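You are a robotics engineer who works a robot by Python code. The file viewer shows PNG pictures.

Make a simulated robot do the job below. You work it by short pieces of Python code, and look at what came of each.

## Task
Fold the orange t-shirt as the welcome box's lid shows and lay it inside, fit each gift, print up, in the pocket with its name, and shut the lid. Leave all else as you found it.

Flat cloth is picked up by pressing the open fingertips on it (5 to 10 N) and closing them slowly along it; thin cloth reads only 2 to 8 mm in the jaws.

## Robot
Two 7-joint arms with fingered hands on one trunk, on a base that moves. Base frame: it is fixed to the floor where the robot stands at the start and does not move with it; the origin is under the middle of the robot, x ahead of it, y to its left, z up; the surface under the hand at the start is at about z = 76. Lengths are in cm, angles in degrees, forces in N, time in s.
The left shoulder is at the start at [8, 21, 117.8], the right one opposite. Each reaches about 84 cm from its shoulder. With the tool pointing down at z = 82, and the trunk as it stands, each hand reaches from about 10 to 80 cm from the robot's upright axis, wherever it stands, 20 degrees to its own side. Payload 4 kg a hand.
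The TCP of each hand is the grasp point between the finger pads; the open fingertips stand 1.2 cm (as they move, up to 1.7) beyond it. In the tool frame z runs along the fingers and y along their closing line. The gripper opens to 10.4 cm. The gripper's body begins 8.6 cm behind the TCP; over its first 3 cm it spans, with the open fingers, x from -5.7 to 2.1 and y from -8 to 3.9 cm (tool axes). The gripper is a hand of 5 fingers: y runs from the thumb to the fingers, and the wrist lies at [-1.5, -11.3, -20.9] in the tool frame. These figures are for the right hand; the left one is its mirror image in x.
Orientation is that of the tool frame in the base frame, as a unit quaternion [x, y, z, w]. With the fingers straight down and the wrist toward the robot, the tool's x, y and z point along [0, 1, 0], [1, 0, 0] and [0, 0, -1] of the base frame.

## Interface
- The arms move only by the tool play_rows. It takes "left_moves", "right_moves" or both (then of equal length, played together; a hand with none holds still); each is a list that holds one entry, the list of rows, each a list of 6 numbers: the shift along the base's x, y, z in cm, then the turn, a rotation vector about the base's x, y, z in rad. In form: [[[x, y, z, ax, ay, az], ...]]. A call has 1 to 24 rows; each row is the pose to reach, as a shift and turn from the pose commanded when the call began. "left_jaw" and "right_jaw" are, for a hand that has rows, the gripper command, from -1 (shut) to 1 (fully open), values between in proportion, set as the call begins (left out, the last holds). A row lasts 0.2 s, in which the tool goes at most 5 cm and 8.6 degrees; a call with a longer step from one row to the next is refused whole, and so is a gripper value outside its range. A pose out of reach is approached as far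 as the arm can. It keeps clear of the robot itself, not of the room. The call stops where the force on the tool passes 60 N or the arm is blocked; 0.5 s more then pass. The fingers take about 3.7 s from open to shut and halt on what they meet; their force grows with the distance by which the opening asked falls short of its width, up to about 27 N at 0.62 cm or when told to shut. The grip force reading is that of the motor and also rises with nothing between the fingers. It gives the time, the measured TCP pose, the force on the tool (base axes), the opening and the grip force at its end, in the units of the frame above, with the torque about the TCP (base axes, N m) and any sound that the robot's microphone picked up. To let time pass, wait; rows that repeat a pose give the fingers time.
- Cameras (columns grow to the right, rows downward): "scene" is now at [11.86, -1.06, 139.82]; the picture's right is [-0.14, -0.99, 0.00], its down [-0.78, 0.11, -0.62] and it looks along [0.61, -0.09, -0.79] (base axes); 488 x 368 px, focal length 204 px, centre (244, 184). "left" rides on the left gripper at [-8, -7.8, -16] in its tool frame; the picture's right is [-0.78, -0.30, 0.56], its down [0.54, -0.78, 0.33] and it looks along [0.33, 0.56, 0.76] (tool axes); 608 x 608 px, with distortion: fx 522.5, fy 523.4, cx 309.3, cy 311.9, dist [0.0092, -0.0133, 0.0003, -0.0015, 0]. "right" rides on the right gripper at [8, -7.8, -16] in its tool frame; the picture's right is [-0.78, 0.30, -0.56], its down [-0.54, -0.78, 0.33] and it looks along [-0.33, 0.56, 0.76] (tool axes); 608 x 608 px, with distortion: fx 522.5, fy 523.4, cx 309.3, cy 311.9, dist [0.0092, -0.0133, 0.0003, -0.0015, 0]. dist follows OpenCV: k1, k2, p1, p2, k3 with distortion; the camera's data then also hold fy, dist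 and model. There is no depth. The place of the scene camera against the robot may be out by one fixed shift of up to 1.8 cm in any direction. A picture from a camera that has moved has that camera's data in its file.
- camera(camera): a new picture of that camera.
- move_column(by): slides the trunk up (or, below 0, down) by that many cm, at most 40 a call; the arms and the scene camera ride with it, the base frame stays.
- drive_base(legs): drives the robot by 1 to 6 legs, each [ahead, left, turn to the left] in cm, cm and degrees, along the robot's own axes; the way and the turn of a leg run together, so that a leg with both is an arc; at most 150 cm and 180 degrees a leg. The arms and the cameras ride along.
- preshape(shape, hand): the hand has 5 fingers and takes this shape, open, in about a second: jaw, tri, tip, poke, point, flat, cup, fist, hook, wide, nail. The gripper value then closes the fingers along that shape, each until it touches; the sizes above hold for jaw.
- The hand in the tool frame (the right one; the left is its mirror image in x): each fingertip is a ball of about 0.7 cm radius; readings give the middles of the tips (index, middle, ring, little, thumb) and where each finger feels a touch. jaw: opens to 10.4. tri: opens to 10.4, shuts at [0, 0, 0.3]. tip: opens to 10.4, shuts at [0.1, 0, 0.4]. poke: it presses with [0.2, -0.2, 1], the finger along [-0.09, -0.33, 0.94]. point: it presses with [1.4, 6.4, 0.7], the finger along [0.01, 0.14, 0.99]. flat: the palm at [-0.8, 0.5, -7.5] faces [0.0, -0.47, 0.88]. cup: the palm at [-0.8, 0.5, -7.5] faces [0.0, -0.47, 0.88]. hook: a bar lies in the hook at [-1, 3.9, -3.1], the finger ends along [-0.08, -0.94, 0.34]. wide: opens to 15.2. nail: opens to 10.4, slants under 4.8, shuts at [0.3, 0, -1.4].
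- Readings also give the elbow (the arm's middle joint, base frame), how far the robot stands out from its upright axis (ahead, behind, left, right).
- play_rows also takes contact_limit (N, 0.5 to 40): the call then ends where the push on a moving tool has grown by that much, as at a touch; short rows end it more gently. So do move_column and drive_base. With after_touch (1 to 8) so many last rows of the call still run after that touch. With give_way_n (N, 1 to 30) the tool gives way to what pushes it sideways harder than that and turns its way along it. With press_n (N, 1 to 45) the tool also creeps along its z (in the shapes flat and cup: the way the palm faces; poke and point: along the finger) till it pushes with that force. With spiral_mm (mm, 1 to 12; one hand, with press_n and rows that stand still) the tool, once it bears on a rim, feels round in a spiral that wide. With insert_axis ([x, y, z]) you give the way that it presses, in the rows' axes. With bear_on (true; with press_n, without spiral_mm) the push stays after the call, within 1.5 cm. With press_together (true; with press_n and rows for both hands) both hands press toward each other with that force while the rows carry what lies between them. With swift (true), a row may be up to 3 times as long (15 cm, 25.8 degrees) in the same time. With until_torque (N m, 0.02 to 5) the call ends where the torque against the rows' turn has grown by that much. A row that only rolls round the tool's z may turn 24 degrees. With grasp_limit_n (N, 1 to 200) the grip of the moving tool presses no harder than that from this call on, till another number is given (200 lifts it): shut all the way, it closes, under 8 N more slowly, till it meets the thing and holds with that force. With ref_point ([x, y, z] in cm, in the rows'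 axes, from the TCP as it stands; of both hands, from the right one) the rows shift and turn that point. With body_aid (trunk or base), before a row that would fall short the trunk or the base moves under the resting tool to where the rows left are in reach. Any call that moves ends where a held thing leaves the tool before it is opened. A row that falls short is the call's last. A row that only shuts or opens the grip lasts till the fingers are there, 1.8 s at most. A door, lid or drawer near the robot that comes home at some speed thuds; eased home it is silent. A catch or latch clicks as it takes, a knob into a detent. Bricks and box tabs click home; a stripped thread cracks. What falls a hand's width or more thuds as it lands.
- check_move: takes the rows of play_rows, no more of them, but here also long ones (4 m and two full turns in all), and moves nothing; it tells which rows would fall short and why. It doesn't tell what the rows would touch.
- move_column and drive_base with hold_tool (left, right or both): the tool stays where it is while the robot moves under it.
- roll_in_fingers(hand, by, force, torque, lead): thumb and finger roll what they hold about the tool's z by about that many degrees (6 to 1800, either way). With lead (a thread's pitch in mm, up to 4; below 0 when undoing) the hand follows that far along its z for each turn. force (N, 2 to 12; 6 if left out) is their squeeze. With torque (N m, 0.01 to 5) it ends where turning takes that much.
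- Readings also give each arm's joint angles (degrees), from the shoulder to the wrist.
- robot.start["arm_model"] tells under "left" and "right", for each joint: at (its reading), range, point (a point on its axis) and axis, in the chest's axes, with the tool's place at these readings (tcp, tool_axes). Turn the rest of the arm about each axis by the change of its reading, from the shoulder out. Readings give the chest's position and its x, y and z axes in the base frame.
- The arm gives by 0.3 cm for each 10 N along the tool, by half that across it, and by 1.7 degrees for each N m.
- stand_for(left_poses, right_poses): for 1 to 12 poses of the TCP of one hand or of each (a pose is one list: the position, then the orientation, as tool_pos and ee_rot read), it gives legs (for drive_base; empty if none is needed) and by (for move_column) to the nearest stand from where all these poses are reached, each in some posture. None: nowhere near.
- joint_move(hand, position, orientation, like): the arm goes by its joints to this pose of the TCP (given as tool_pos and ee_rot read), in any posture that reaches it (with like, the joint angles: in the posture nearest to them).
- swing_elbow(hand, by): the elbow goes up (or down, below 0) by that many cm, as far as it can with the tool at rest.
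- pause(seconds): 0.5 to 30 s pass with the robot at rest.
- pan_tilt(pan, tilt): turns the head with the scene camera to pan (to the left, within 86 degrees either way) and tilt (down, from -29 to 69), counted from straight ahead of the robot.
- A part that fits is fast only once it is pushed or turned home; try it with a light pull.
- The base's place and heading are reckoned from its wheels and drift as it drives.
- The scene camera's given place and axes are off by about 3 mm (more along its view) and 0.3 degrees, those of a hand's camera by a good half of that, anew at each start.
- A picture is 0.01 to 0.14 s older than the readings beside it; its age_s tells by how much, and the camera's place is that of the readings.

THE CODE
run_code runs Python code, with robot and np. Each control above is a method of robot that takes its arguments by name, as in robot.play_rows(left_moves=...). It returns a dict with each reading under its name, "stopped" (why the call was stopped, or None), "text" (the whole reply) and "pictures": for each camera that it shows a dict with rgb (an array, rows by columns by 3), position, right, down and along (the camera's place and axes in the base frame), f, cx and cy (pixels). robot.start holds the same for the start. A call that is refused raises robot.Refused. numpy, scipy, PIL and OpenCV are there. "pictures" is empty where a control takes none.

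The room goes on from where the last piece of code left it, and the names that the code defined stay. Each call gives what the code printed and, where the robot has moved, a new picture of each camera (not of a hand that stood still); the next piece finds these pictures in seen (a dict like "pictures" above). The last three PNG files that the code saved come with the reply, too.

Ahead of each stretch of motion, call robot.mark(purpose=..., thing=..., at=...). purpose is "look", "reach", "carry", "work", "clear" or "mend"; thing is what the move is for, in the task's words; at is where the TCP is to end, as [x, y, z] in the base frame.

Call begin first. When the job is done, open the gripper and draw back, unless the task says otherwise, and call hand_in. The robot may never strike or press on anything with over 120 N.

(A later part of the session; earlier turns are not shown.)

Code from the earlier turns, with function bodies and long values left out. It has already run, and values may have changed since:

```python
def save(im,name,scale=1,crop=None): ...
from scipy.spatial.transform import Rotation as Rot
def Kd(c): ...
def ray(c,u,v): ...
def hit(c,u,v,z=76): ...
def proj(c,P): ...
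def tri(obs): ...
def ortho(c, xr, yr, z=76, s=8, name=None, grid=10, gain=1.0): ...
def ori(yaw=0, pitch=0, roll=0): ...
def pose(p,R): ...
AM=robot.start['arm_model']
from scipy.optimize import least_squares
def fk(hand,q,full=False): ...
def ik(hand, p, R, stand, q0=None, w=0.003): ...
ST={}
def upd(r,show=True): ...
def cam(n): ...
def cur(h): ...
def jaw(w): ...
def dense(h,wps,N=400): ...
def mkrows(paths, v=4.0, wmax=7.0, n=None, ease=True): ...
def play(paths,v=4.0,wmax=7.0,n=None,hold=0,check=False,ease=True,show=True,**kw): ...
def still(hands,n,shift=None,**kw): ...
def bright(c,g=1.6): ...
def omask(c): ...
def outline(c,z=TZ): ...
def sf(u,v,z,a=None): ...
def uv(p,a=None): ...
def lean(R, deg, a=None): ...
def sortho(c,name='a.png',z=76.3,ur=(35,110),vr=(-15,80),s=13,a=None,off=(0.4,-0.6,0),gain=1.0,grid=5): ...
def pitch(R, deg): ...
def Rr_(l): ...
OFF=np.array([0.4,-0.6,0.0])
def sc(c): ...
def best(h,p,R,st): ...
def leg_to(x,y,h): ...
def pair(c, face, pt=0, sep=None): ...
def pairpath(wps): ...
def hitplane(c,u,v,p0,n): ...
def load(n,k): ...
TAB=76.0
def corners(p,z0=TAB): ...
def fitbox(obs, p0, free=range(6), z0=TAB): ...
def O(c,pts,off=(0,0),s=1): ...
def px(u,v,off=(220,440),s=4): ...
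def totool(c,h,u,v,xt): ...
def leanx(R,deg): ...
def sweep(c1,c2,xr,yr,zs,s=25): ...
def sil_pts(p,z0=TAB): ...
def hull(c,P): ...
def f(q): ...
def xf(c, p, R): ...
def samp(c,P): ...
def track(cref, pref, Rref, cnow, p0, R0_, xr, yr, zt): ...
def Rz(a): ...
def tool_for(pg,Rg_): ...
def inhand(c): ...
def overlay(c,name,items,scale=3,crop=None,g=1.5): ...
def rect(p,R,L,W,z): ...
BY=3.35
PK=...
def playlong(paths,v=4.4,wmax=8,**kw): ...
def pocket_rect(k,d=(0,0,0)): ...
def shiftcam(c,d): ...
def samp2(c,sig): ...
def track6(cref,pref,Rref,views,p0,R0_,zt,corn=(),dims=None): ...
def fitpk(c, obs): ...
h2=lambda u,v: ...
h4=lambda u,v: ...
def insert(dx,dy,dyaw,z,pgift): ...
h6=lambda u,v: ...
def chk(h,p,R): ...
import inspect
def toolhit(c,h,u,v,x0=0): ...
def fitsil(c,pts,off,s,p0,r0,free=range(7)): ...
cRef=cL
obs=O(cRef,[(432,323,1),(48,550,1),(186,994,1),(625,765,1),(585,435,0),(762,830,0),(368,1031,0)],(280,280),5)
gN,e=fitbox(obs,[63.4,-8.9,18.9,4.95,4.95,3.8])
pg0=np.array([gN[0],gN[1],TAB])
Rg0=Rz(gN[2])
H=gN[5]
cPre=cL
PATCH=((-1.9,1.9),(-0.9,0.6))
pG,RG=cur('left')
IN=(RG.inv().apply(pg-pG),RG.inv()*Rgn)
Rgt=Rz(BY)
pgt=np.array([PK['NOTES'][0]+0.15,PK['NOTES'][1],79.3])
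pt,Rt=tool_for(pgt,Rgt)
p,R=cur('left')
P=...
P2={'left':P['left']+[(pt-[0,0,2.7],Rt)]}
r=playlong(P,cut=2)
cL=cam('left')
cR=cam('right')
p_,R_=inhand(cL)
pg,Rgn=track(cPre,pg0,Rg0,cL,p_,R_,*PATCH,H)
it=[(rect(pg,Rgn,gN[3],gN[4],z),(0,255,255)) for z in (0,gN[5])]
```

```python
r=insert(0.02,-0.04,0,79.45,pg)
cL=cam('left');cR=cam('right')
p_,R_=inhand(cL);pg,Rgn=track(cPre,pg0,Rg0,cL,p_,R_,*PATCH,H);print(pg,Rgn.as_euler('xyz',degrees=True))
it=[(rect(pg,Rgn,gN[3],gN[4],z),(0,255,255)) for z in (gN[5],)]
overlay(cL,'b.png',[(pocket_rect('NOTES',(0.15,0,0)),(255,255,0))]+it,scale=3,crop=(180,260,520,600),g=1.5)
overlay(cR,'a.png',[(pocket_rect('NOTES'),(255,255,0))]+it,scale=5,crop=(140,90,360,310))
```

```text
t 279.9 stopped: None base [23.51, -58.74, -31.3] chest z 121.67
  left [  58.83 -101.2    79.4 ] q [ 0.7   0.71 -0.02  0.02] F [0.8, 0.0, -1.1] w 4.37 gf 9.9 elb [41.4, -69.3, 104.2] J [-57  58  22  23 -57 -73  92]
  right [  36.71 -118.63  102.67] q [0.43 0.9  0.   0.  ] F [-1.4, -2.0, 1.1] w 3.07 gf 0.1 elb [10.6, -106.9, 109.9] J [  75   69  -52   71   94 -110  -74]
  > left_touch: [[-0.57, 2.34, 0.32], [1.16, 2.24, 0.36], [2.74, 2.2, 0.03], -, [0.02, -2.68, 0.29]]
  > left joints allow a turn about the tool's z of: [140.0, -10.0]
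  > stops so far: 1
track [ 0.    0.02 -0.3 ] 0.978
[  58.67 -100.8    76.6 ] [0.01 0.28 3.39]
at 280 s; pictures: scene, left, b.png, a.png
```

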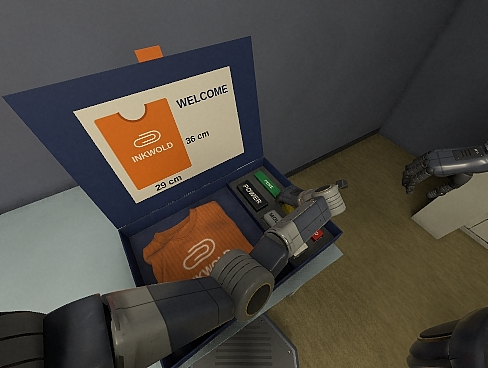

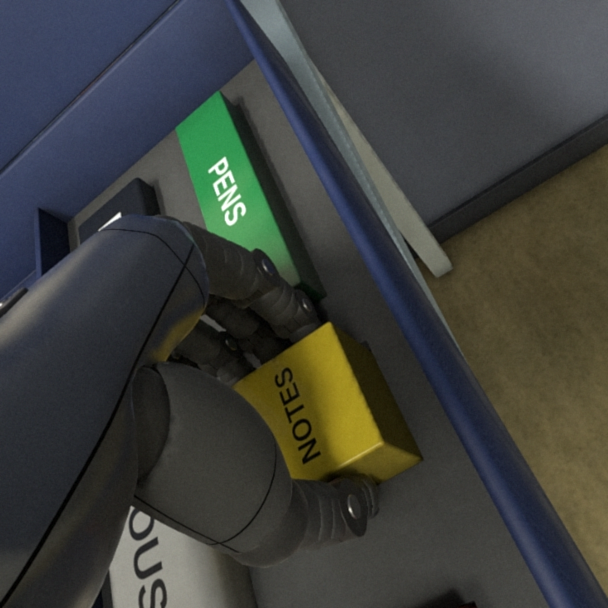

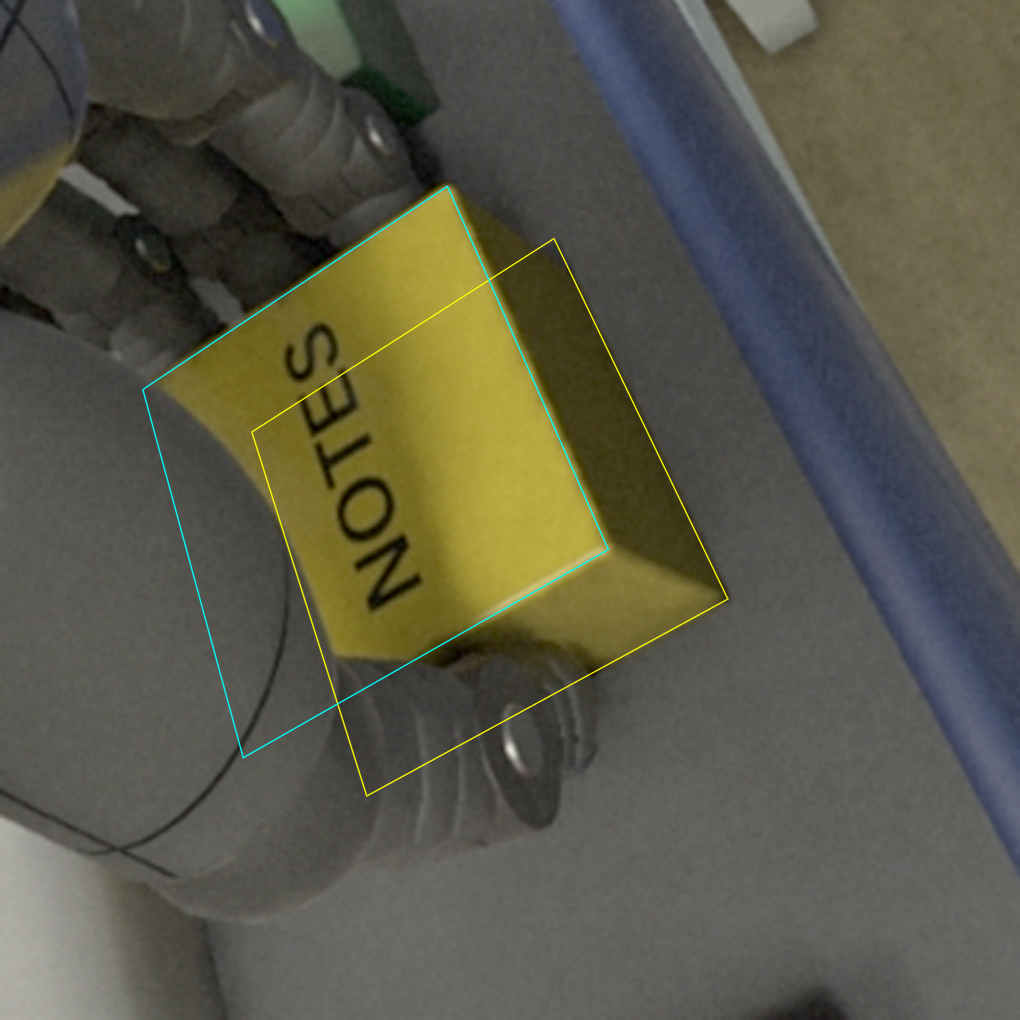

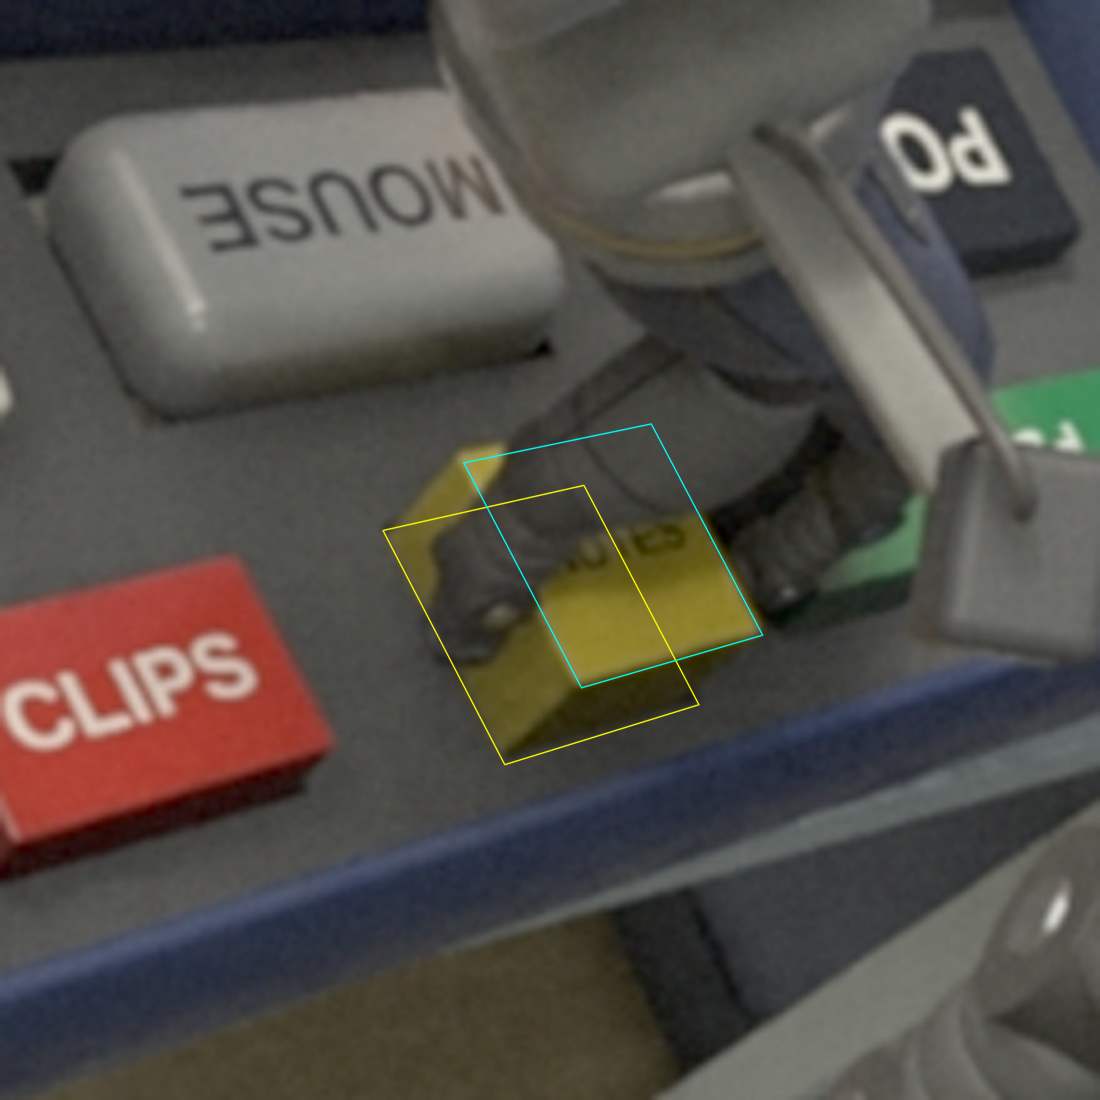

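```python
robot.mark(purpose='clear',thing='NOTES gift',at=[58.8,-101.2,86])
r=still(['left'],2,shift={'left':[-0.05,0,0.05]},left_jaw=jaw(5.7))
cL=cam('left');cR=cam('right');cS=cam('scene')
pz=np.array([pg[0],pg[1],76.6]);pg2,R2=track(cPre,pg0,Rg0,cL,pz,Rz(BY),*PATCH,H);print(pg2)
overlay(cS,'a.png',[],scale=4,crop=(0,20,360,368),g=1.6)
print(cS['position'],cS['along'])
```

```text
t 281.4 stopped: None base [23.51, -58.74, -31.3] chest z 121.67
  left [  58.8  -101.2    79.43] q [ 0.7   0.71 -0.02  0.02] F [0.9, 0.0, -0.4] w 5.81 gf 0.1 elb [41.4, -69.3, 104.2] J [-57  58  22  23 -57 -73  92]
  right [  36.71 -118.63  102.68] q [0.43 0.9  0.   0.  ] F [-1.4, -2.0, 1.1] w 3.07 gf 0.1 elb [10.6, -106.9, 109.9] J [  75   69  -52   71   94 -110  -74]
  > left joints allow a turn about the tool's z of: [140.0, -10.0]
  > stops so far: 1
track [-0.06 -0.01 -0.08] 0.979
[  58.61 -100.81   76.6 ]
[ 33.77 -65.11 143.68] [ 0.53 -0.32 -0.79]
at 281 s; pictures: scene, left, a.png
```

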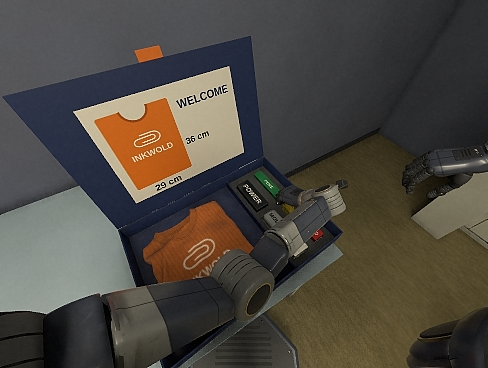

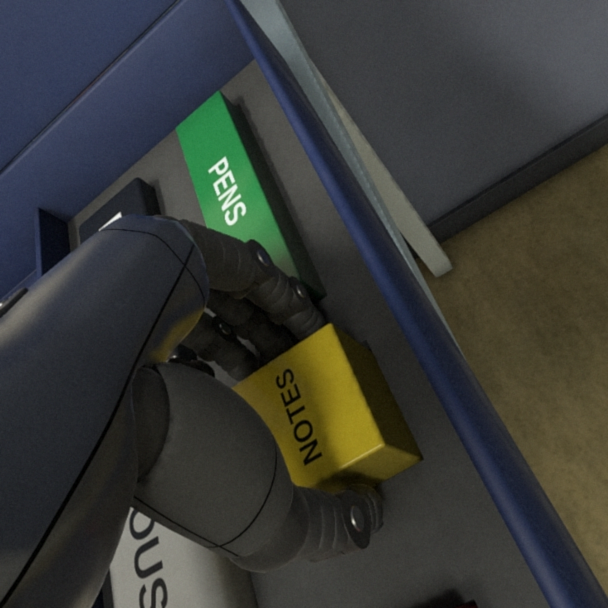

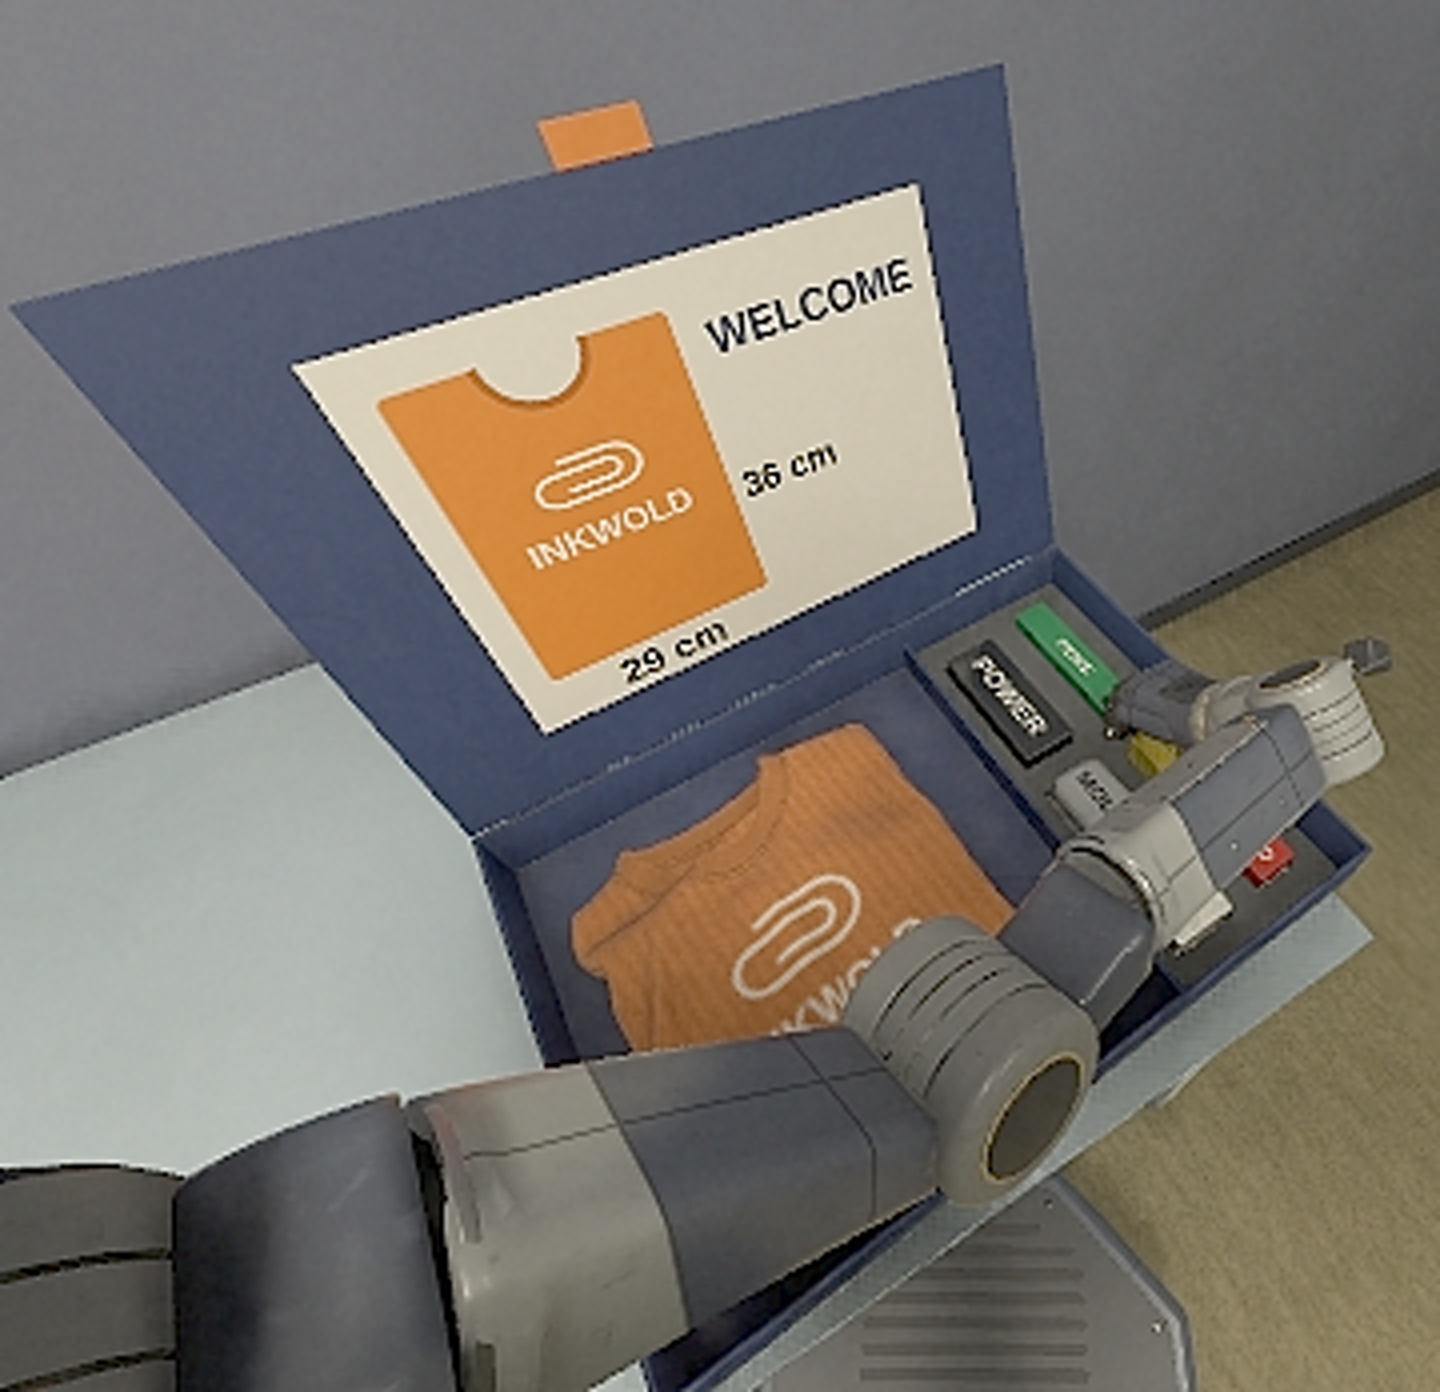

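```python
overlay(cR,'a.png',[],scale=2,g=1.6)
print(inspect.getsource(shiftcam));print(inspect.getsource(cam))
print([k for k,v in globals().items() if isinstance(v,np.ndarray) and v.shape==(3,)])
print(AM['right']['range'])
```

```text
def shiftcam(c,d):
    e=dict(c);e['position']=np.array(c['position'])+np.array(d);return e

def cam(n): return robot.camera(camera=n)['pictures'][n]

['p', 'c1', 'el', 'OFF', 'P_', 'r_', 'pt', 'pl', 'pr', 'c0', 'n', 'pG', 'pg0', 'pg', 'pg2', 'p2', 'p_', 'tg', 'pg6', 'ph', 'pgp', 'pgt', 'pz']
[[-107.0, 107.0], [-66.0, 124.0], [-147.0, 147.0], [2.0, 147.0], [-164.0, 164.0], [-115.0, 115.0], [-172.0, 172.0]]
at 281 s; pictures: a.png
```

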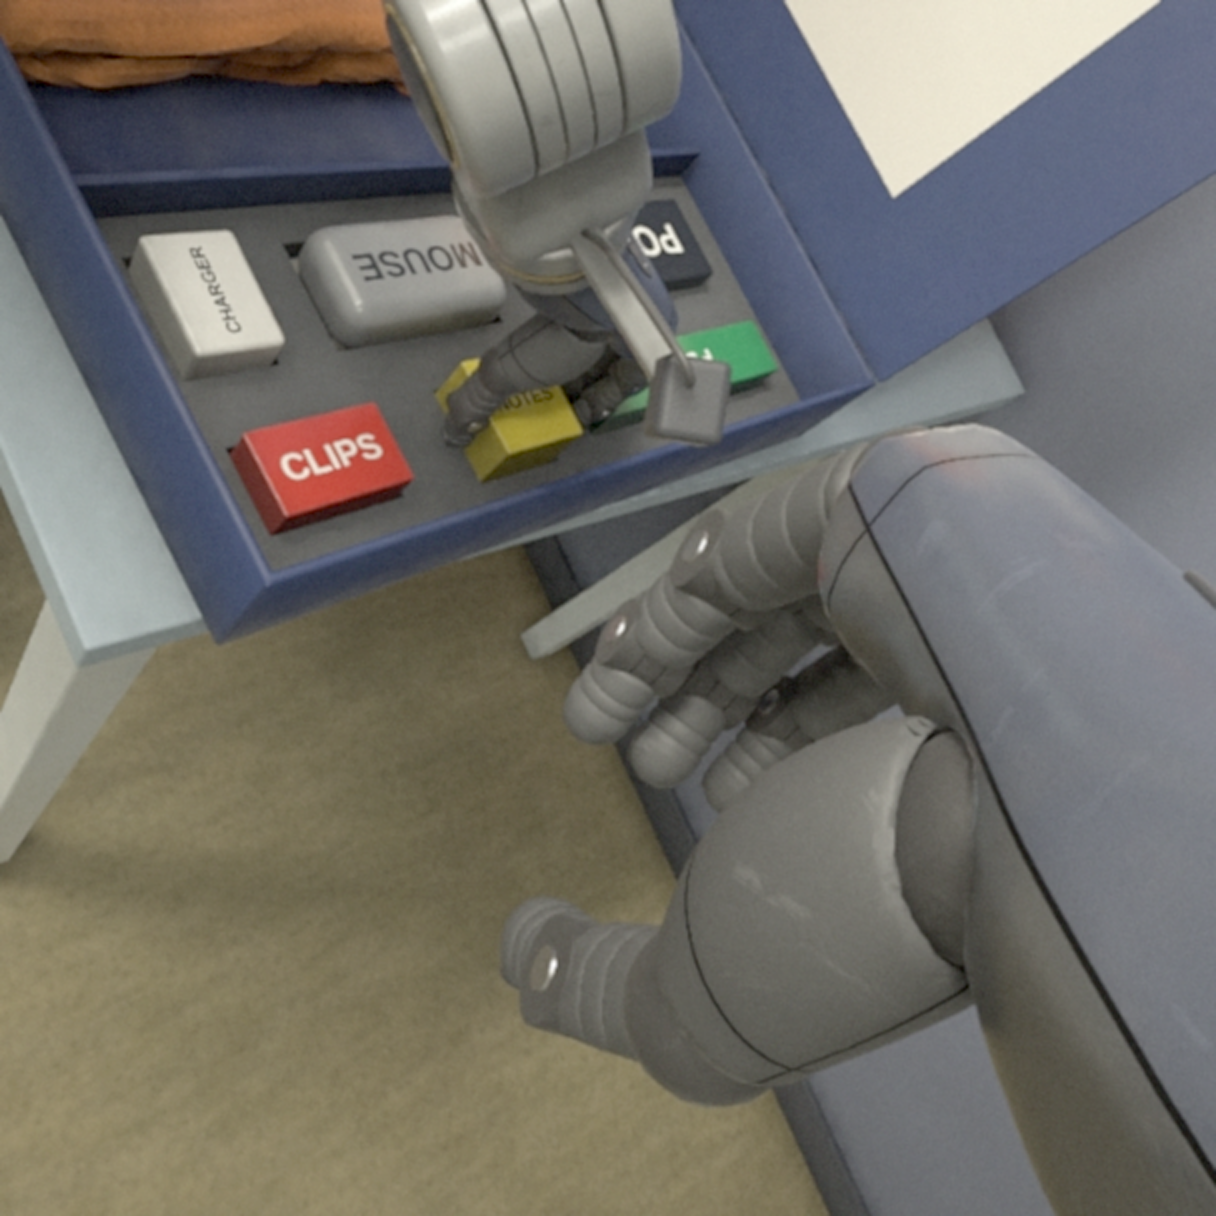

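```python
print('OFF',OFF)
def S4(u,v): return ((u+.5)/4-.5,(v+.5)/4-.5+20)
def R2_(u,v): return ((u+.5)/2-.5,(v+.5)/2-.5)
# box frame: origin hinge right end; a = toward front (-x), b = along hinge to left
def model(q):
    hx,hy,hz,yaw,D,W,th,L,tw,tl=q[:10];Rb=Rz(yaw);o=np.array([hx,hy,hz]);ex=Rb.apply([1,0,0]);ey=Rb.apply([0,1,0]);ez=np.array([0,0,1.])
    rad=-np.cos(np.radians(th))*ex+np.sin(np.radians(th))*ez
    M=dict(HR=o,HL=o+W*ey,TR=o+L*rad,TL=o+L*rad+W*ey,FR=o-D*ex,FL=o-D*ex+W*ey,FRb=np.r_[(o-D*ex)[:2],76.0],
      t1=o+(L+tl)*rad+(W+tw)/2*ey,t2=o+(L+tl)*rad+(W-tw)/2*ey,t3=o+L*rad+(W-tw)/2*ey,t4=o+L*rad+(W+tw)/2*ey)
    M['rad']=rad;return M
sc=dict(TL=S4(8,305),TR=S4(1004,62),HL=S4(472,838),HR=S4(1056,547),t1=S4(537,122),t2=S4(638,99),t3=S4(654,148),t4=S4(557,172),FR=S4(1371,850))
rc=dict(HR=R2_(878,381),FR=R2_(266,583),FRb=R2_(220,643))
def linedist(c,A,B,uv):
    n=np.cross(A-np.array(c['position']),B-np.array(c['position']));n/=np.linalg.norm(n);return 522*n@ray(c,*uv)
def f(q):
    M=model(q);c=shiftcam(cS,q[10:13]);out=[]
    for k,uv in sc.items(): out+=list((proj(c,M[k])[0]-uv)/0.6)
    for k,uv in rc.items(): out+=list((proj(cR,M[k])[0]-uv)/1.5)
    out.append(linedist(cR,M['HR'],M['TR'],R2_(1214,174))/1.5)
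    out.append(linedist(cR,M['HR'],M['HL'],R2_(686,35))/1.5)
    out.append(linedist(cR,M['FR'],M['FL'],R2_(8,72))/2)
    out+=[(q[3]-3.35)/0.3,(q[2]-82.8)/0.2,(q[7]-q[4])/0.3]+list(q[10:13]/1.0)
    return np.array(out)
s=least_squares(f,[83,-104,82.8,3.35,41,60,106,41,6.5,3,0,0,0]);qL=s.x;print(qL.round(2),np.sqrt(np.mean(s.fun**2)));print(s.fun.round(1))
M=model(qL)
for k,v in M.items(): print(k,v.round(1))
print('sd',np.sqrt(np.diag(np.linalg.inv(s.jac.T@s.jac))).round(2))
```

```text
OFF [ 0.4 -0.6  0. ]
[  83.76 -104.67   82.78    3.24   42.24   59.98  104.86   42.33    6.11    2.57   -0.01   -0.07    0.89] 0.4585751205658764
[-0.3 -0.5 -0.4  1.  -0.1  0.3 -1.1 -0.4  0.  -0.2  0.1  0.2  0.4  0.   0.3 -0.2  0.7 -0.1 -0.5  0.8  0.5  0.2 -0.6 -0.1  0.6 -0.5 -0.3 -0.4 -0.1
  0.3 -0.  -0.1  0.9]
HR [  83.8 -104.7   82.8]
HL [ 80.4 -44.8  82.8]
TR [  94.6 -104.1  123.7]
TL [ 91.2 -44.2 123.7]
FR [  41.6 -107.1   82.8]
FL [ 38.2 -47.2  82.8]
FRb [  41.6 -107.1   76. ]
t1 [ 93.4 -71.  126.2]
t2 [ 93.7 -77.1 126.2]
t3 [ 93.1 -77.2 123.7]
t4 [ 92.7 -71.1 123.7]
rad [0.3 0.  1. ]
sd [0.34 0.11 0.16 0.13 0.32 0.52 0.45 0.35 0.15 0.1  0.2  0.39 0.43]
at 281 s; pictures: none, as the robot has not moved
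```

```python
LYAW=qL[3];EX=Rz(LYAW).apply([1,0,0]);EY=Rz(LYAW).apply([0,1,0]);EZ=np.array([0,0,1.])
HM=np.array(qL[:3])+qL[5]/2*EY;LL=qL[7]
def lidax(th):
    t=np.radians(th);return -np.cos(t)*EX+np.sin(t)*EZ, np.sin(t)*EX+np.cos(t)*EZ
def lidpose(th,gam,dl,rr,nn=0,lat=0):
    rad,nrm=lidax(th);R=ori(LYAW,90-th,gam)*Rot.from_euler('x',-dl,degrees=True)
    return HM+(LL+rr)*rad+nn*nrm+lat*EY,R
print(ori(0,0,0).apply([0,0,1]),(ori(0,0,0)*Rot.from_euler('x',-20,degrees=True)).apply([0,0,1]))
for u,v in [(540,899),(590,915),(620,925),(655,925),(690,880),(715,820),(760,765),(830,728),(600,743),(635,715),(665,680),(720,630),(760,620),(820,595)]:
    print(u,v,toolhit(cR,'right',u/2,v/2,0 if v>720 and u!=600 else 0.6).round(1))
q00=np.array(ST['right_joint angles'],float)
for cz in (121.6,128):
  for gam,d0,d1 in [(40,20,-20),(40,30,-25),(55,20,-20),(25,30,-25)]:
    print('cz',cz,gam,d0,d1);q=np.array([20,30,-30,50,30,-40,-30.])
    for th in (105,80,55,30,10,0):
        p,R=lidpose(th,gam,d1+(d0-d1)*th/105,0.5)
        q,e,el=ik('right',p,R,(23.5,-58.74,-31.3,cz),q)
        print('   ',th,p.round(0),(p+R.apply([-1.5,-11.3,-20.9])).round(0),q.round(0),round(e,2),el.round(0))
```

```text
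[ 0.  0. -1.] [ 0.34  0.   -0.94]
540 899 [ 0.  -1.4  1.1]
590 915 [ 0.  -1.9 -1. ]
620 925 [ 0.  -2.3 -2. ]
655 925 [ 0.  -2.4 -3. ]
690 880 [ 0.  -1.7 -3.6]
715 820 [ 0.  -0.8 -3.8]
760 765 [ 0.   0.  -4.6]
830 728 [ 0.   0.2 -6. ]
600 743 [ 0.6  1.3 -0.3]
635 715 [ 0.6  1.6 -1.3]
665 680 [ 0.6  2.2 -2. ]
720 630 [ 0.6  2.7 -3.3]
760 620 [ 0.6  2.5 -4.4]
820 595 [ 0.6  2.3 -5.8]
cz 121.6 40 20 -20
    105 [ 93. -74. 124.] [ 80. -86. 139.] [-25. 104. -16.   5.  45. -63.  17.] 2.24 [ 49. -84. 127.]
    80 [ 75. -75. 125.] [ 58. -89. 135.] [-10.  68. -13.  84.  49. -85.  30.] 0.0 [ 45. -91. 109.]
    55 [ 58. -76. 118.] [ 40. -92. 123.] [  2.  31.  -5. 127.  62. -85.  14.] 0.0 [ 31. -88.  95.]
    30 [ 45. -77. 104.] [ 28. -93. 105.] [ 19. -22.   6. 129.  97. -91. -54.] 0.0 [ 12. -70.  94.]
    10 [ 40. -77.  90.] [ 23. -94.  88.] [  21.  -27.   11.   98.  103. -109.  -99.] 0.0 [ 11. -68.  96.]
    0 [ 39. -77.  83.] [ 23. -94.  79.] [  12.  -22.   16.   76.  103. -112. -120.] 0.0 [ 11. -71.  94.]
cz 121.6 40 30 -25
    105 [ 93. -74. 124.] [ 76. -84. 138.] [-25.  98. -18.  16.  41. -59.  24.] 0.01 [ 49. -84. 124.]
    80 [ 75. -75. 125.] [ 57. -88. 134.] [ -9.  64. -15.  90.  45. -79.  33.] 0.0 [ 44. -91. 107.]
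    55 [ 58. -76. 118.] [ 40. -91. 122.] [  4.  28.  -8. 128.  62. -81.  13.] 0.0 [ 30. -88.  94.]
    30 [ 45. -77. 104.] [ 28. -93. 106.] [ 20. -21.   5. 129.  96. -92. -53.] 0.0 [ 12. -71.  94.]
    10 [ 40. -77.  90.] [ 24. -94.  90.] [  21.  -28.   12.  101.  100. -108.  -97.] 0.0 [ 11. -68.  96.]
    0 [ 39. -77.  83.] [ 23. -94.  81.] [  19.  -23.   13.   82.   97. -112. -118.] 0.0 [ 12. -70.  95.]
cz 121.6 55 20 -20
    105 [ 93. -74. 124.] [ 79. -89. 136.] [-23. 101. -10.   5.  51. -61.  21.] 1.25 [ 49. -85. 126.]
    80 [ 75. -75. 125.] [ 59. -92. 132.] [-10.  62.  -7.  83.  57. -80.  31.] 0.0 [ 44. -90. 106.]
    55 [ 58. -76. 118.] [ 43. -95. 120.] [ -1.  27.   2. 119.  77. -83.   9.] 0.0 [ 30. -86.  94.]
    30 [ 45. -77. 104.] [ 32. -97. 103.] [ 10. -12.  10. 118. 104. -97. -47.] 0.0 [ 14. -75.  93.]
    10 [ 40. -77.  90.] [ 28. -98.  87.] [  -1.  -18.   22.   91.  107. -112.  -93.] 0.0 [ 11. -74.  94.]
    0 [ 39. -77.  83.] [ 28. -98.  79.] [ -27.  -16.   38.   71.  109. -112. -118.] 0.0 [ 10. -79.  93.]
cz 121.6 25 30 -25
    105 [ 93. -74. 124.] [ 77. -82. 140.] [-29. 105. -22.   6.  37. -58.  14.] 0.01 [ 49. -83. 128.]
    80 [ 75. -75. 125.] [ 56. -85. 136.] [-10.  69. -20.  91.  37. -85.  30.] 0.0 [ 45. -91. 109.]
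    55 [ 58. -76. 118.] [ 38. -87. 125.] [  3.  34. -16. 135.  45. -86.  18.] 0.0 [ 32. -90.  96.]
    30 [ 45. -77. 104.] [ 25. -89. 107.] [ 26. -36.   2. 139.  89. -83. -64.] 0.01 [  9. -65.  98.]
    10 [ 40. -77.  90.] [ 20. -90.  90.] [  29.  -39.   10.  107.  102. -100. -107.] 0.0 [ 10. -63. 100.]
    0 [ 39. -77.  83.] [ 19. -90.  81.] [  27.  -32.   11.   86.  101. -105. -124.] 0.0 [ 11. -65.  97.]
cz 128 40 20 -20
    105 [ 93. -74. 124.] [ 80. -86. 139.] [-25.  98. -15.   5.  46. -59.  13.] 1.03 [ 50. -84. 130.]
    80 [ 75. -75. 125.] [ 58. -89. 135.] [-10.  57. -13.  88.  47. -80.  25.] 0.0 [ 42. -90. 110.]
    55 [ 58. -76. 118.] [ 40. -92. 123.] [  2.  16.  -5. 126.  63. -79.  -1.] 0.0 [ 25. -84.  99.]
    30 [ 45. -77. 104.] [ 28. -93. 105.] [ 17. -26.   6. 118.  97. -91. -68.] 0.0 [ 10. -69. 102.]
    10 [ 40. -77.  90.] [ 23. -94.  88.] [  18.  -23.   13.   83.  100. -109. -110.] 0.0 [ 11. -70. 101.]
    0 [ 39. -77.  83.] [ 23. -94.  79.] [  -0.  -15.   24.   57.  101. -112. -133.] 0.0 [ 12. -75.  99.]
cz 128 40 30 -25
    105 [ 93. -74. 124.] [ 76. -84. 138.] [-23.  87. -18.  27.  39. -57.  25.] 0.0 [ 49. -85. 125.]
    80 [ 75. -75. 125.] [ 57. -88. 134.] [ -8.  53. -16.  94.  44. -74.  28.] 0.0 [ 40. -90. 108.]
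    55 [ 58. -76. 118.] [ 40. -91. 122.] [  4.  13.  -8. 127.  64. -75.  -3.] 0.0 [ 23. -83.  98.]
    30 [ 45. -77. 104.] [ 28. -93. 106.] [ 18. -26.   5. 119.  96. -92. -68.] 0.0 [ 10. -69. 102.]
    10 [ 40. -77.  90.] [ 24. -94.  90.] [  18.  -24.   13.   87.   98. -108. -109.] 0.0 [ 11. -70. 101.]
    0 [ 39. -77.  83.] [ 23. -94.  81.] [  14.  -16.   17.   64.   93. -112. -130.] 0.0 [ 13. -73. 100.]
cz 128 55 20 -20
    105 [ 93. -74. 124.] [ 79. -89. 136.] [-23.  95.  -9.   5.  52. -58.  17.] 0.28 [ 49. -85. 129.]
    80 [ 75. -75. 125.] [ 59. -92. 132.] [-11.  52.  -7.  86.  57. -76.  25.] 0.0 [ 41. -89. 108.]
    55 [ 58. -76. 118.] [ 43. -95. 120.] [ -2.  15.   2. 116.  79. -80.  -5.] 0.0 [ 25. -83.  99.]
    30 [ 45. -77. 104.] [ 32. -97. 103.] [  9. -15.  10. 108. 102. -99. -61.] 0.0 [ 13. -74. 100.]
    10 [ 40. -77.  90.] [ 28. -98.  87.] [ -11.  -16.   28.   76.  104. -112. -106.] 0.0 [ 11. -76. 100.]
    0 [ 39. -77.  83.] [ 28. -98.  79.] [ -53.  -13.   58.   51.  108. -112. -132.] 0.01 [ 12. -82.  99.]
cz 128 25 30 -25
    105 [ 93. -74. 124.] [ 77. -82. 140.] [-26.  91. -22.  22.  35. -58.  18.] 0.0 [ 50. -84. 127.]
    80 [ 75. -75. 125.] [ 56. -85. 136.] [ -9.  57. -21.  96.  34. -79.  27.] 0.0 [ 42. -91. 110.]
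    55 [ 58. -76. 118.] [ 38. -87. 125.] [  3.  14. -16. 135.  43. -75.   2.] 0.0 [ 24. -84.  98.]
    30 [ 45. -77. 104.] [ 25. -89. 107.] [ 24. -39.   2. 128.  91. -82. -79.] 0.0 [  8. -64. 106.]
    10 [ 40. -77.  90.] [ 20. -90.  90.] [  25.  -34.   11.   92.  101. -100. -117.] 0.0 [ 10. -65. 104.]
    0 [ 39. -77.  83.] [ 19. -90.  81.] [  23.  -25.   13.   68.   99. -105. -135.] 0.0 [ 12. -69. 102.]
at 281 s; pictures: none, as the robot has not moved
```

```python
def ikpath(hand,poses,st,q0):
    q=np.array(q0,float);out=[]
    for p,R in poses:
        q,e,el=ik(hand,p,R,st,q);out.append((q.copy(),e,el))
    return out
for cz in (126,130):
  for gam,d0,d1 in [(40,30,-25),(45,25,-30)]:
    print('cz',cz,gam,d0,d1)
    for th in (105,80,55,30,10,0):
        p,R=lidpose(th,gam,d1+(d0-d1)*th/105,0.5)
        q,e,el=ik('right',p,R,(23.5,-58.74,-31.3,cz),np.array([30,60,-50,80,90,-50,-40.]))
        print('   ',th,p.round(0),(p+R.apply([-1.5,-11.3,-20.9])).round(0),q.round(0),round(e,2),el.round(0))
# the robot's own test, from the present trunk height
def arc(th0,th1,n,gam,d0,d1,rr=0.5):
    return [lidpose(th,gam,d1+(d0-d1)*th/105,rr) for th in np.linspace(th0,th1,n)]
ps=arc(105,0,15,45,28,-28);p0,R0r=cur('right')
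pre=(ps[0][0]-ps[0][1].apply([0,0,6]),ps[0][1])
allp=[(np.array([60,-102,121.]),ori(25,10,20)),pre]+ps
rows=[list(p-p0)+list((R*R0r.inv()).as_rotvec()) for p,R in allp]
print(robot.check_move(right_moves=[rows])['text'])
```

```text
cz 126 40 30 -25
    105 [ 93. -74. 124.] [ 76. -84. 138.] [-17.  95. -58.  24.  76. -51.  31.] 0.0 [ 48. -90. 128.]
    80 [ 75. -75. 125.] [ 57. -88. 134.] [ 11.  66. -43.  93.  58. -61.  43.] 0.0 [  39. -100.  112.]
    55 [ 58. -76. 118.] [ 40. -91. 122.] [ 43.  26. -53. 128.  69. -62.   9.] 0.0 [ 21. -93.  99.]
    30 [ 45. -77. 104.] [ 28. -93. 106.] [ 104.   62. -138.  122.  161.  -36. -108.] 0.17 [ -0. -99. 113.]
    10 [ 40. -77.  90.] [ 24. -94.  90.] [  29.  -25.    8.   91.   95. -112. -105.] 0.0 [ 13. -68. 100.]
    0 [ 39. -77.  83.] [ 23. -94.  81.] [  16.  -19.   16.   70.   94. -112. -126.] 0.01 [ 12. -72.  98.]
cz 126 45 25 -30
    105 [ 93. -74. 124.] [ 78. -86. 138.] [-21.  98. -55.  12.  85. -54.  22.] 0.01 [ 49. -88. 129.]
    80 [ 75. -75. 125.] [ 58. -90. 134.] [ 14.  70. -47.  88.  71. -58.  40.] 0.0 [  38. -101.  114.]
    55 [ 58. -76. 118.] [ 42. -93. 123.] [ 46.  35. -57. 123.  80. -60.  10.] 0.0 [ 22. -97. 101.]
    30 [ 45. -77. 104.] [ 30. -95. 107.] [ 104.   57. -130.  121.  144.  -43.  -86.] 0.01 [  0. -98. 111.]
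    10 [ 40. -77.  90.] [ 25. -96.  91.] [  24.  -22.    9.   94.   92. -112. -101.] 0.0 [ 13. -70.  99.]
    0 [ 39. -77.  83.] [ 25. -96.  83.] [  15.  -17.   15.   74.   89. -112. -123.] 0.01 [ 13. -72.  98.]
cz 130 40 30 -25
    105 [ 93. -74. 124.] [ 76. -84. 138.] [-16.  90. -58.  29.  74. -48.  32.] 0.0 [ 48. -90. 129.]
    80 [ 75. -75. 125.] [ 57. -88. 134.] [ 11.  58. -44.  95.  55. -59.  39.] 0.0 [ 37. -98. 113.]
    55 [ 58. -76. 118.] [ 40. -91. 122.] [ 44.  13. -51. 126.  68. -65.  -5.] 0.0 [ 20. -86. 100.]
    30 [ 45. -77. 104.] [ 28. -93. 106.] [ 34. -26.  -5. 115.  91. -99. -71.] 0.0 [ 13. -67. 104.]
    10 [ 40. -77.  90.] [ 24. -94.  90.] [  28.  -22.    8.   82.   92. -112. -112.] 0.0 [ 13. -69. 103.]
    0 [ 39. -77.  83.] [ 23. -94.  81.] [  11.  -14.   19.   57.   91. -112. -134.] 0.01 [ 14. -74. 101.]
cz 130 45 25 -30
    105 [ 93. -74. 124.] [ 78. -86. 138.] [-18.  92. -55.  18.  83. -51.  24.] 0.0 [ 49. -89. 130.]
    80 [ 75. -75. 125.] [ 58. -90. 134.] [ 14.  63. -48.  90.  68. -56.  37.] 0.0 [  37. -100.  115.]
    55 [ 58. -76. 118.] [ 42. -93. 123.] [ 49.  24. -59. 121.  78. -63.  -1.] 0.0 [ 20. -92. 102.]
    30 [ 45. -77. 104.] [ 30. -95. 107.] [ 104.   55. -135.  114.  146.  -45.  -94.] 0.01 [  1. -97. 114.]
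    10 [ 40. -77.  90.] [ 25. -96.  91.] [  24.  -20.    9.   84.   88. -112. -108.] 0.0 [ 13. -71. 102.]
    0 [ 39. -77.  83.] [ 25. -96.  83.] [ 104.   34. -144.   61.  150.  -80. -147.] 0.53 [  6. -93. 106.]
right hand would fall short: row 12, 13, 14, 15, 16, 17 (row 12: the arm would meet the other arm; short by 1.4 cm and 1.0 degrees; another posture of the arm reaches the last pose; with body_aid the robot looks for a place from which the rows are in reach)
right fingertips at the last pose, as now bent (base frame): [[39.8, -75.6, 84.6], [41.1, -76.7, 84.6], [42.0, -78.0, 84.9], [42.6, -79.8, 85.6], [38.8, -77.7, 80.7]]
at 281 s; pictures: scene
```

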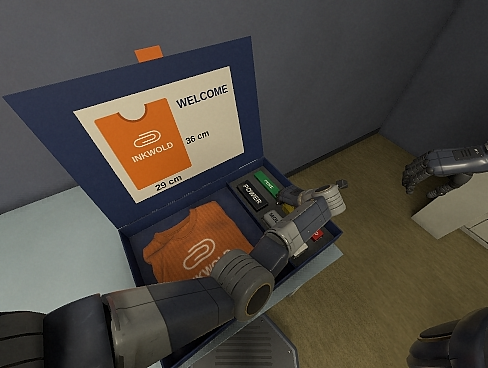

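```python
for d in (16,20):
 st=(23.5-d*EX[0],-58.74-d*EX[1],-31.3)
 for cz in (127,):
  for gam,d0,d1 in [(35,0,-28),(25,0,-28),(15,0,-30),(35,0,-38)]:
    print('d',d,'cz',cz,gam,d0,d1);q=np.array([-10,90,-40,30,60,-50,30.])
    for th in (80,65,50,35,20,10,0):
        p,R=lidpose(th,gam,d1+(d0-d1)*th/80,0.5)
        q,e,el=ik('right',p,R,st+(cz,),q*0.5+0.5*np.array([30,50,-50,80,70,-50,-20.]))
        print('   ',th,p.round(0),(p+R.apply([-1.5,-11.3,-20.9])).round(0),q.round(0),round(e,2),el.round(0))
for gam in (15,25,35):
  for d0 in (25,32):
    for back in (0,6):
        p,R=lidpose(105,gam,d0,0.5);p=p-R.apply([0,0,back])
        q,e,el=ik('right',p,R,(23.5,-58.74,-31.3,127.6),np.array([-10,90,-40,30,60,-50,30.]));print(gam,d0,back,q.round(0),round(e,2))
```

```text
d 16 cz 127 35 0 -28
    80 [ 75. -75. 125.] [ 61. -89. 139.] [-20.  97. -36.  11.  76. -62.  -3.] 0.01 [ 33. -88. 129.]
    65 [ 64. -76. 122.] [ 49. -90. 133.] [  3.  71. -43.  71.  71. -60.  15.] 0.0 [ 26. -98. 116.]
    50 [ 55. -76. 116.] [ 38. -91. 124.] [ 20.  48. -49.  99.  67. -55.   7.] 0.0 [ 16. -99. 106.]
    35 [ 47. -77. 107.] [ 30. -92. 113.] [ 37.  15. -53. 109.  71. -57. -30.] 0.0 [  5. -88.  98.]
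    20 [ 42. -77.  97.] [ 24. -93. 101.] [ 38. -11. -34. 101.  83. -73. -76.] 0.0 [  0. -75.  98.]
    10 [ 40. -77.  90.] [ 22. -93.  92.] [  39.  -13.  -28.   85.   91.  -80. -101.] 0.0 [  0. -74.  98.]
    0 [ 39. -77.  83.] [ 22. -93.  83.] [  42.   -7.  -32.   63.  100.  -84. -125.] 0.0 [  1. -77.  97.]
d 16 cz 127 25 0 -28
    80 [ 75. -75. 125.] [ 61. -86. 141.] [-21.  98. -43.  15.  70. -62.   2.] 0.01 [ 33. -88. 130.]
    65 [ 64. -76. 122.] [ 48. -87. 135.] [  3.  73. -46.  75.  61. -63.  22.] 0.0 [ 27. -99. 117.]
    50 [ 55. -76. 116.] [ 37. -88. 126.] [ 18.  49. -51. 104.  51. -58.  18.] 0.0 [ 17. -99. 106.]
    35 [ 47. -77. 107.] [ 28. -89. 115.] [ 34.   9. -52. 117.  53. -55. -23.] 0.0 [  4. -85.  97.]
    20 [ 42. -77.  97.] [ 22. -89. 102.] [ 33. -19. -29. 108.  78. -63. -80.] 0.0 [ -2. -72.  99.]
    10 [ 40. -77.  90.] [ 20. -90.  92.] [  35.  -21.  -24.   91.   91.  -71. -106.] 0.0 [ -2. -70. 100.]
    0 [ 39. -77.  83.] [ 19. -90.  83.] [  41.  -15.  -27.   67.  101.  -79. -129.] 0.0 [  0. -73.  99.]
d 16 cz 127 15 0 -30
    80 [ 75. -75. 125.] [ 60. -83. 142.] [-23. 100. -48.  17.  63. -63.   6.] 0.01 [ 33. -87. 131.]
    65 [ 64. -76. 122.] [ 47. -84. 137.] [  1.  77. -49.  77.  51. -67.  28.] 0.0 [ 28. -98. 119.]
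    50 [ 55. -76. 116.] [ 36. -85. 128.] [ 14.  51. -52. 108.  36. -65.  27.] 0.0 [ 19. -99. 107.]
    35 [ 47. -77. 107.] [ 27. -85. 116.] [ 29.   6. -53. 122.  32. -53. -13.] 0.0 [  3. -84.  97.]
    20 [ 42. -77.  97.] [ 20. -86. 103.] [ 24. -26. -27. 113.  72. -49. -80.] 0.0 [ -5. -70. 101.]
    10 [ 40. -77.  90.] [ 18. -86.  93.] [  32.  -29.  -23.   97.   92.  -60. -111.] 0.0 [ -4. -67. 102.]
    0 [ 39. -77.  83.] [ 17. -86.  83.] [  41.  -23.  -25.   73.  102.  -72. -133.] 0.0 [ -1. -69. 100.]
d 16 cz 127 35 0 -38
    80 [ 75. -75. 125.] [ 61. -89. 139.] [-20.  97. -36.  11.  76. -62.  -3.] 0.01 [ 33. -88. 129.]
    65 [ 64. -76. 122.] [ 50. -91. 134.] [  3.  72. -43.  69.  73. -62.  14.] 0.0 [ 26. -98. 116.]
    50 [ 55. -76. 116.] [ 39. -92. 126.] [ 19.  51. -49.  96.  69. -58.   8.] 0.0 [  17. -100.  107.]
    35 [ 47. -77. 107.] [ 31. -92. 116.] [ 38.  23. -57. 109.  70. -58. -22.] 0.0 [  6. -92.  99.]
    20 [ 42. -77.  97.] [ 25. -93. 104.] [ 38.  -8. -37. 104.  74. -73. -67.] 0.0 [  1. -77.  97.]
    10 [ 40. -77.  90.] [ 23. -93.  95.] [ 37. -13. -29.  92.  81. -77. -93.] 0.0 [ -0. -74.  98.]
    0 [ 39. -77.  83.] [ 22. -93.  87.] [  38.  -11.  -28.   74.   89.  -79. -116.] 0.0 [  0. -75.  98.]
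d 20 cz 127 35 0 -28
    80 [ 75. -75. 125.] [ 61. -89. 139.] [-23.  98. -36.   5.  76. -57.  -6.] 2.77 [ 29. -87. 130.]
    65 [ 64. -76. 122.] [ 49. -90. 133.] [ -2.  75. -42.  58.  74. -57.   9.] 0.0 [ 24. -97. 118.]
    50 [ 55. -76. 116.] [ 38. -91. 124.] [ 14.  52. -48.  89.  69. -51.   4.] 0.0 [ 15. -99. 108.]
    35 [ 47. -77. 107.] [ 30. -92. 113.] [ 31.  24. -55. 102.  74. -49. -27.] 0.0 [  4. -92.  99.]
    20 [ 42. -77.  97.] [ 24. -93. 101.] [ 38.  -3. -43.  95.  86. -63. -75.] 0.0 [ -2. -80.  97.]
    10 [ 40. -77.  90.] [ 22. -93.  92.] [  39.   -6.  -39.   80.   96.  -71. -101.] 0.0 [ -3. -78.  97.]
    0 [ 39. -77.  83.] [ 22. -93.  83.] [  37.    0.  -41.   57.  111.  -75. -127.] 0.0 [ -2. -81.  97.]
d 20 cz 127 25 0 -28
    80 [ 75. -75. 125.] [ 61. -86. 141.] [-26. 101. -42.   5.  70. -57.  -3.] 2.47 [ 29. -86. 131.]
    65 [ 64. -76. 122.] [ 48. -87. 135.] [ -2.  77. -47.  63.  63. -59.  17.] 0.0 [ 24. -97. 119.]
    50 [ 55. -76. 116.] [ 37. -88. 126.] [ 13.  53. -50.  95.  52. -54.  16.] 0.0 [ 15. -99. 108.]
    35 [ 47. -77. 107.] [ 28. -89. 115.] [ 32.  21. -58. 109.  53. -46. -15.] 0.0 [  3. -91.  99.]
    20 [ 42. -77.  97.] [ 22. -89. 102.] [ 33. -11. -38. 102.  78. -55. -76.] 0.0 [ -4. -76.  98.]
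    10 [ 40. -77.  90.] [ 20. -90.  92.] [  37.  -15.  -34.   87.   94.  -63. -105.] 0.0 [ -5. -73.  98.]
    0 [ 39. -77.  83.] [ 19. -90.  83.] [  43.   -9.  -39.   63.  109.  -71. -131.] 0.0 [ -3. -76.  98.]
d 20 cz 127 15 0 -30
    80 [ 75. -75. 125.] [ 60. -83. 142.] [-29. 102. -48.   5.  64. -56.  -0.] 2.29 [ 29. -85. 132.]
    65 [ 64. -76. 122.] [ 47. -84. 137.] [ -4.  80. -50.  65.  53. -62.  24.] 0.0 [ 25. -97. 121.]
    50 [ 55. -76. 116.] [ 36. -85. 128.] [ 10.  55. -51.  99.  37. -61.  26.] 0.0 [ 17. -99. 109.]
    35 [ 47. -77. 107.] [ 27. -85. 116.] [ 26.  18. -57. 114.  30. -48.  -1.] 0.0 [  3. -90.  98.]
    20 [ 42. -77.  97.] [ 20. -86. 103.] [ 24. -17. -34. 108.  69. -42. -73.] 0.01 [ -7. -74.  99.]
    10 [ 40. -77.  90.] [ 18. -86.  93.] [  33.  -23.  -31.   92.   93.  -52. -110.] 0.0 [ -7. -70. 100.]
    0 [ 39. -77.  83.] [ 17. -86.  83.] [  45.  -18.  -36.   69.  107.  -65. -134.] 0.0 [ -4. -71.  99.]
d 20 cz 127 35 0 -38
    80 [ 75. -75. 125.] [ 61. -89. 139.] [-23.  98. -36.   5.  76. -57.  -6.] 2.77 [ 29. -87. 130.]
    65 [ 64. -76. 122.] [ 50. -91. 134.] [ -3.  76. -42.  56.  75. -59.   8.] 0.0 [ 24. -97. 118.]
    50 [ 55. -76. 116.] [ 39. -92. 126.] [ 14.  55. -48.  87.  71. -55.   5.] 0.0 [  16. -100.  109.]
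    35 [ 47. -77. 107.] [ 31. -92. 116.] [ 30.  30. -56. 101.  72. -52. -20.] 0.0 [  5. -95. 101.]
    20 [ 42. -77.  97.] [ 25. -93. 104.] [ 38.   1. -47.  98.  77. -63. -64.] 0.0 [ -2. -82.  97.]
    10 [ 40. -77.  90.] [ 23. -93.  95.] [ 38.  -6. -39.  87.  84. -68. -91.] 0.0 [ -3. -78.  97.]
    0 [ 39. -77.  83.] [ 22. -93.  87.] [  39.   -4.  -39.   69.   95.  -70. -115.] 0.0 [ -3. -79.  97.]
15 25 0 [-30. 102. -46.   5.  56. -57.   8.] 0.49
15 25 6 [-29. 107. -46.   5.  56. -62.   8.] 1.01
15 32 0 [-23.  95. -50.  24.  53. -55.  19.] 0.0
15 32 6 [-21. 100. -49.  25.  55. -61.  19.] 0.0
25 25 0 [-28. 101. -42.   5.  59. -57.  11.] 0.19
25 25 6 [-26. 106. -41.   5.  60. -62.  10.] 0.62
25 32 0 [-21.  93. -47.  26.  55. -54.  25.] 0.0
25 32 6 [-18.  97. -46.  28.  57. -60.  24.] 0.0
35 25 0 [-25.  98. -39.   9.  63. -56.  16.] 0.01
35 25 6 [-23. 104. -37.   5.  64. -61.  13.] 0.13
35 32 0 [-19.  90. -44.  29.  58. -53.  30.] 0.0
35 32 6 [-14.  94. -43.  32.  60. -59.  30.] 0.0
at 281 s; pictures: none, as the robot has not moved
```

```python
r=upd(robot.move_column(by=6.5))
cR=cam('right');cL=cam('left')
overlay(cR,'a.png',[],scale=3,crop=(40,60,440,400),g=1.6)
def cage(th,gam,dl,rr,nn=0.2,lat=0,pt=(0,0,0.3)):
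    p,R=lidpose(th,gam,dl,rr,nn,lat);return p-R.apply(pt),R
TH0=qL[6]
pre=cage(TH0,30,31,5.2,-1.3,-1.0);print(pre[0])
pl,Rl=cur('left');pr,Rr=cur('right')
P={'left':[(pl+[0.5,1,4],Rl),([66,-80,95],ori(7,0)),([71,-56,96],ori(12,0)),([69,-38,97],ori(16,0)),([61,-22,97],ori(20,0))],
   'right':[([52,-111,119],Rr*Rot.from_rotvec((Rr.inv()*pre[1]).as_rotvec()*0.35)),([72,-94,130],Rr*Rot.from_rotvec((Rr.inv()*pre[1]).as_rotvec()*0.8)),(pre[0]+[-6,-4,2],pre[1]),pre]}
play(P,v=4.4,check=True);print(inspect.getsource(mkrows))
```

```text
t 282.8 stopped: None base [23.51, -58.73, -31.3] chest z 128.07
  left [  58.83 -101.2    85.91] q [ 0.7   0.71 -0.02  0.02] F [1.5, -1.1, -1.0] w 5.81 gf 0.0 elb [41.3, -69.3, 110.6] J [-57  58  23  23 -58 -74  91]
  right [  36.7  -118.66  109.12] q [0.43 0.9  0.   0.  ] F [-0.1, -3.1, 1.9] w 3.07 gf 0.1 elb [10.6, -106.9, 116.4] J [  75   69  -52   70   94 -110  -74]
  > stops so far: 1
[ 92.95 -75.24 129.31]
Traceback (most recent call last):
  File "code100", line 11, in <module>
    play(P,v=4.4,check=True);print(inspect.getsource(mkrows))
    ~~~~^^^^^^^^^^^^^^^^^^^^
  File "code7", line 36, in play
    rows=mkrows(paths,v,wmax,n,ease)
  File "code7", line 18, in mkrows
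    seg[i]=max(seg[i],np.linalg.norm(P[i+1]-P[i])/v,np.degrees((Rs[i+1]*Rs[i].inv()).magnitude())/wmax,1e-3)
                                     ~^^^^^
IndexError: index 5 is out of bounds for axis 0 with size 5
at 283 s; pictures: scene, right, left, a.png
```

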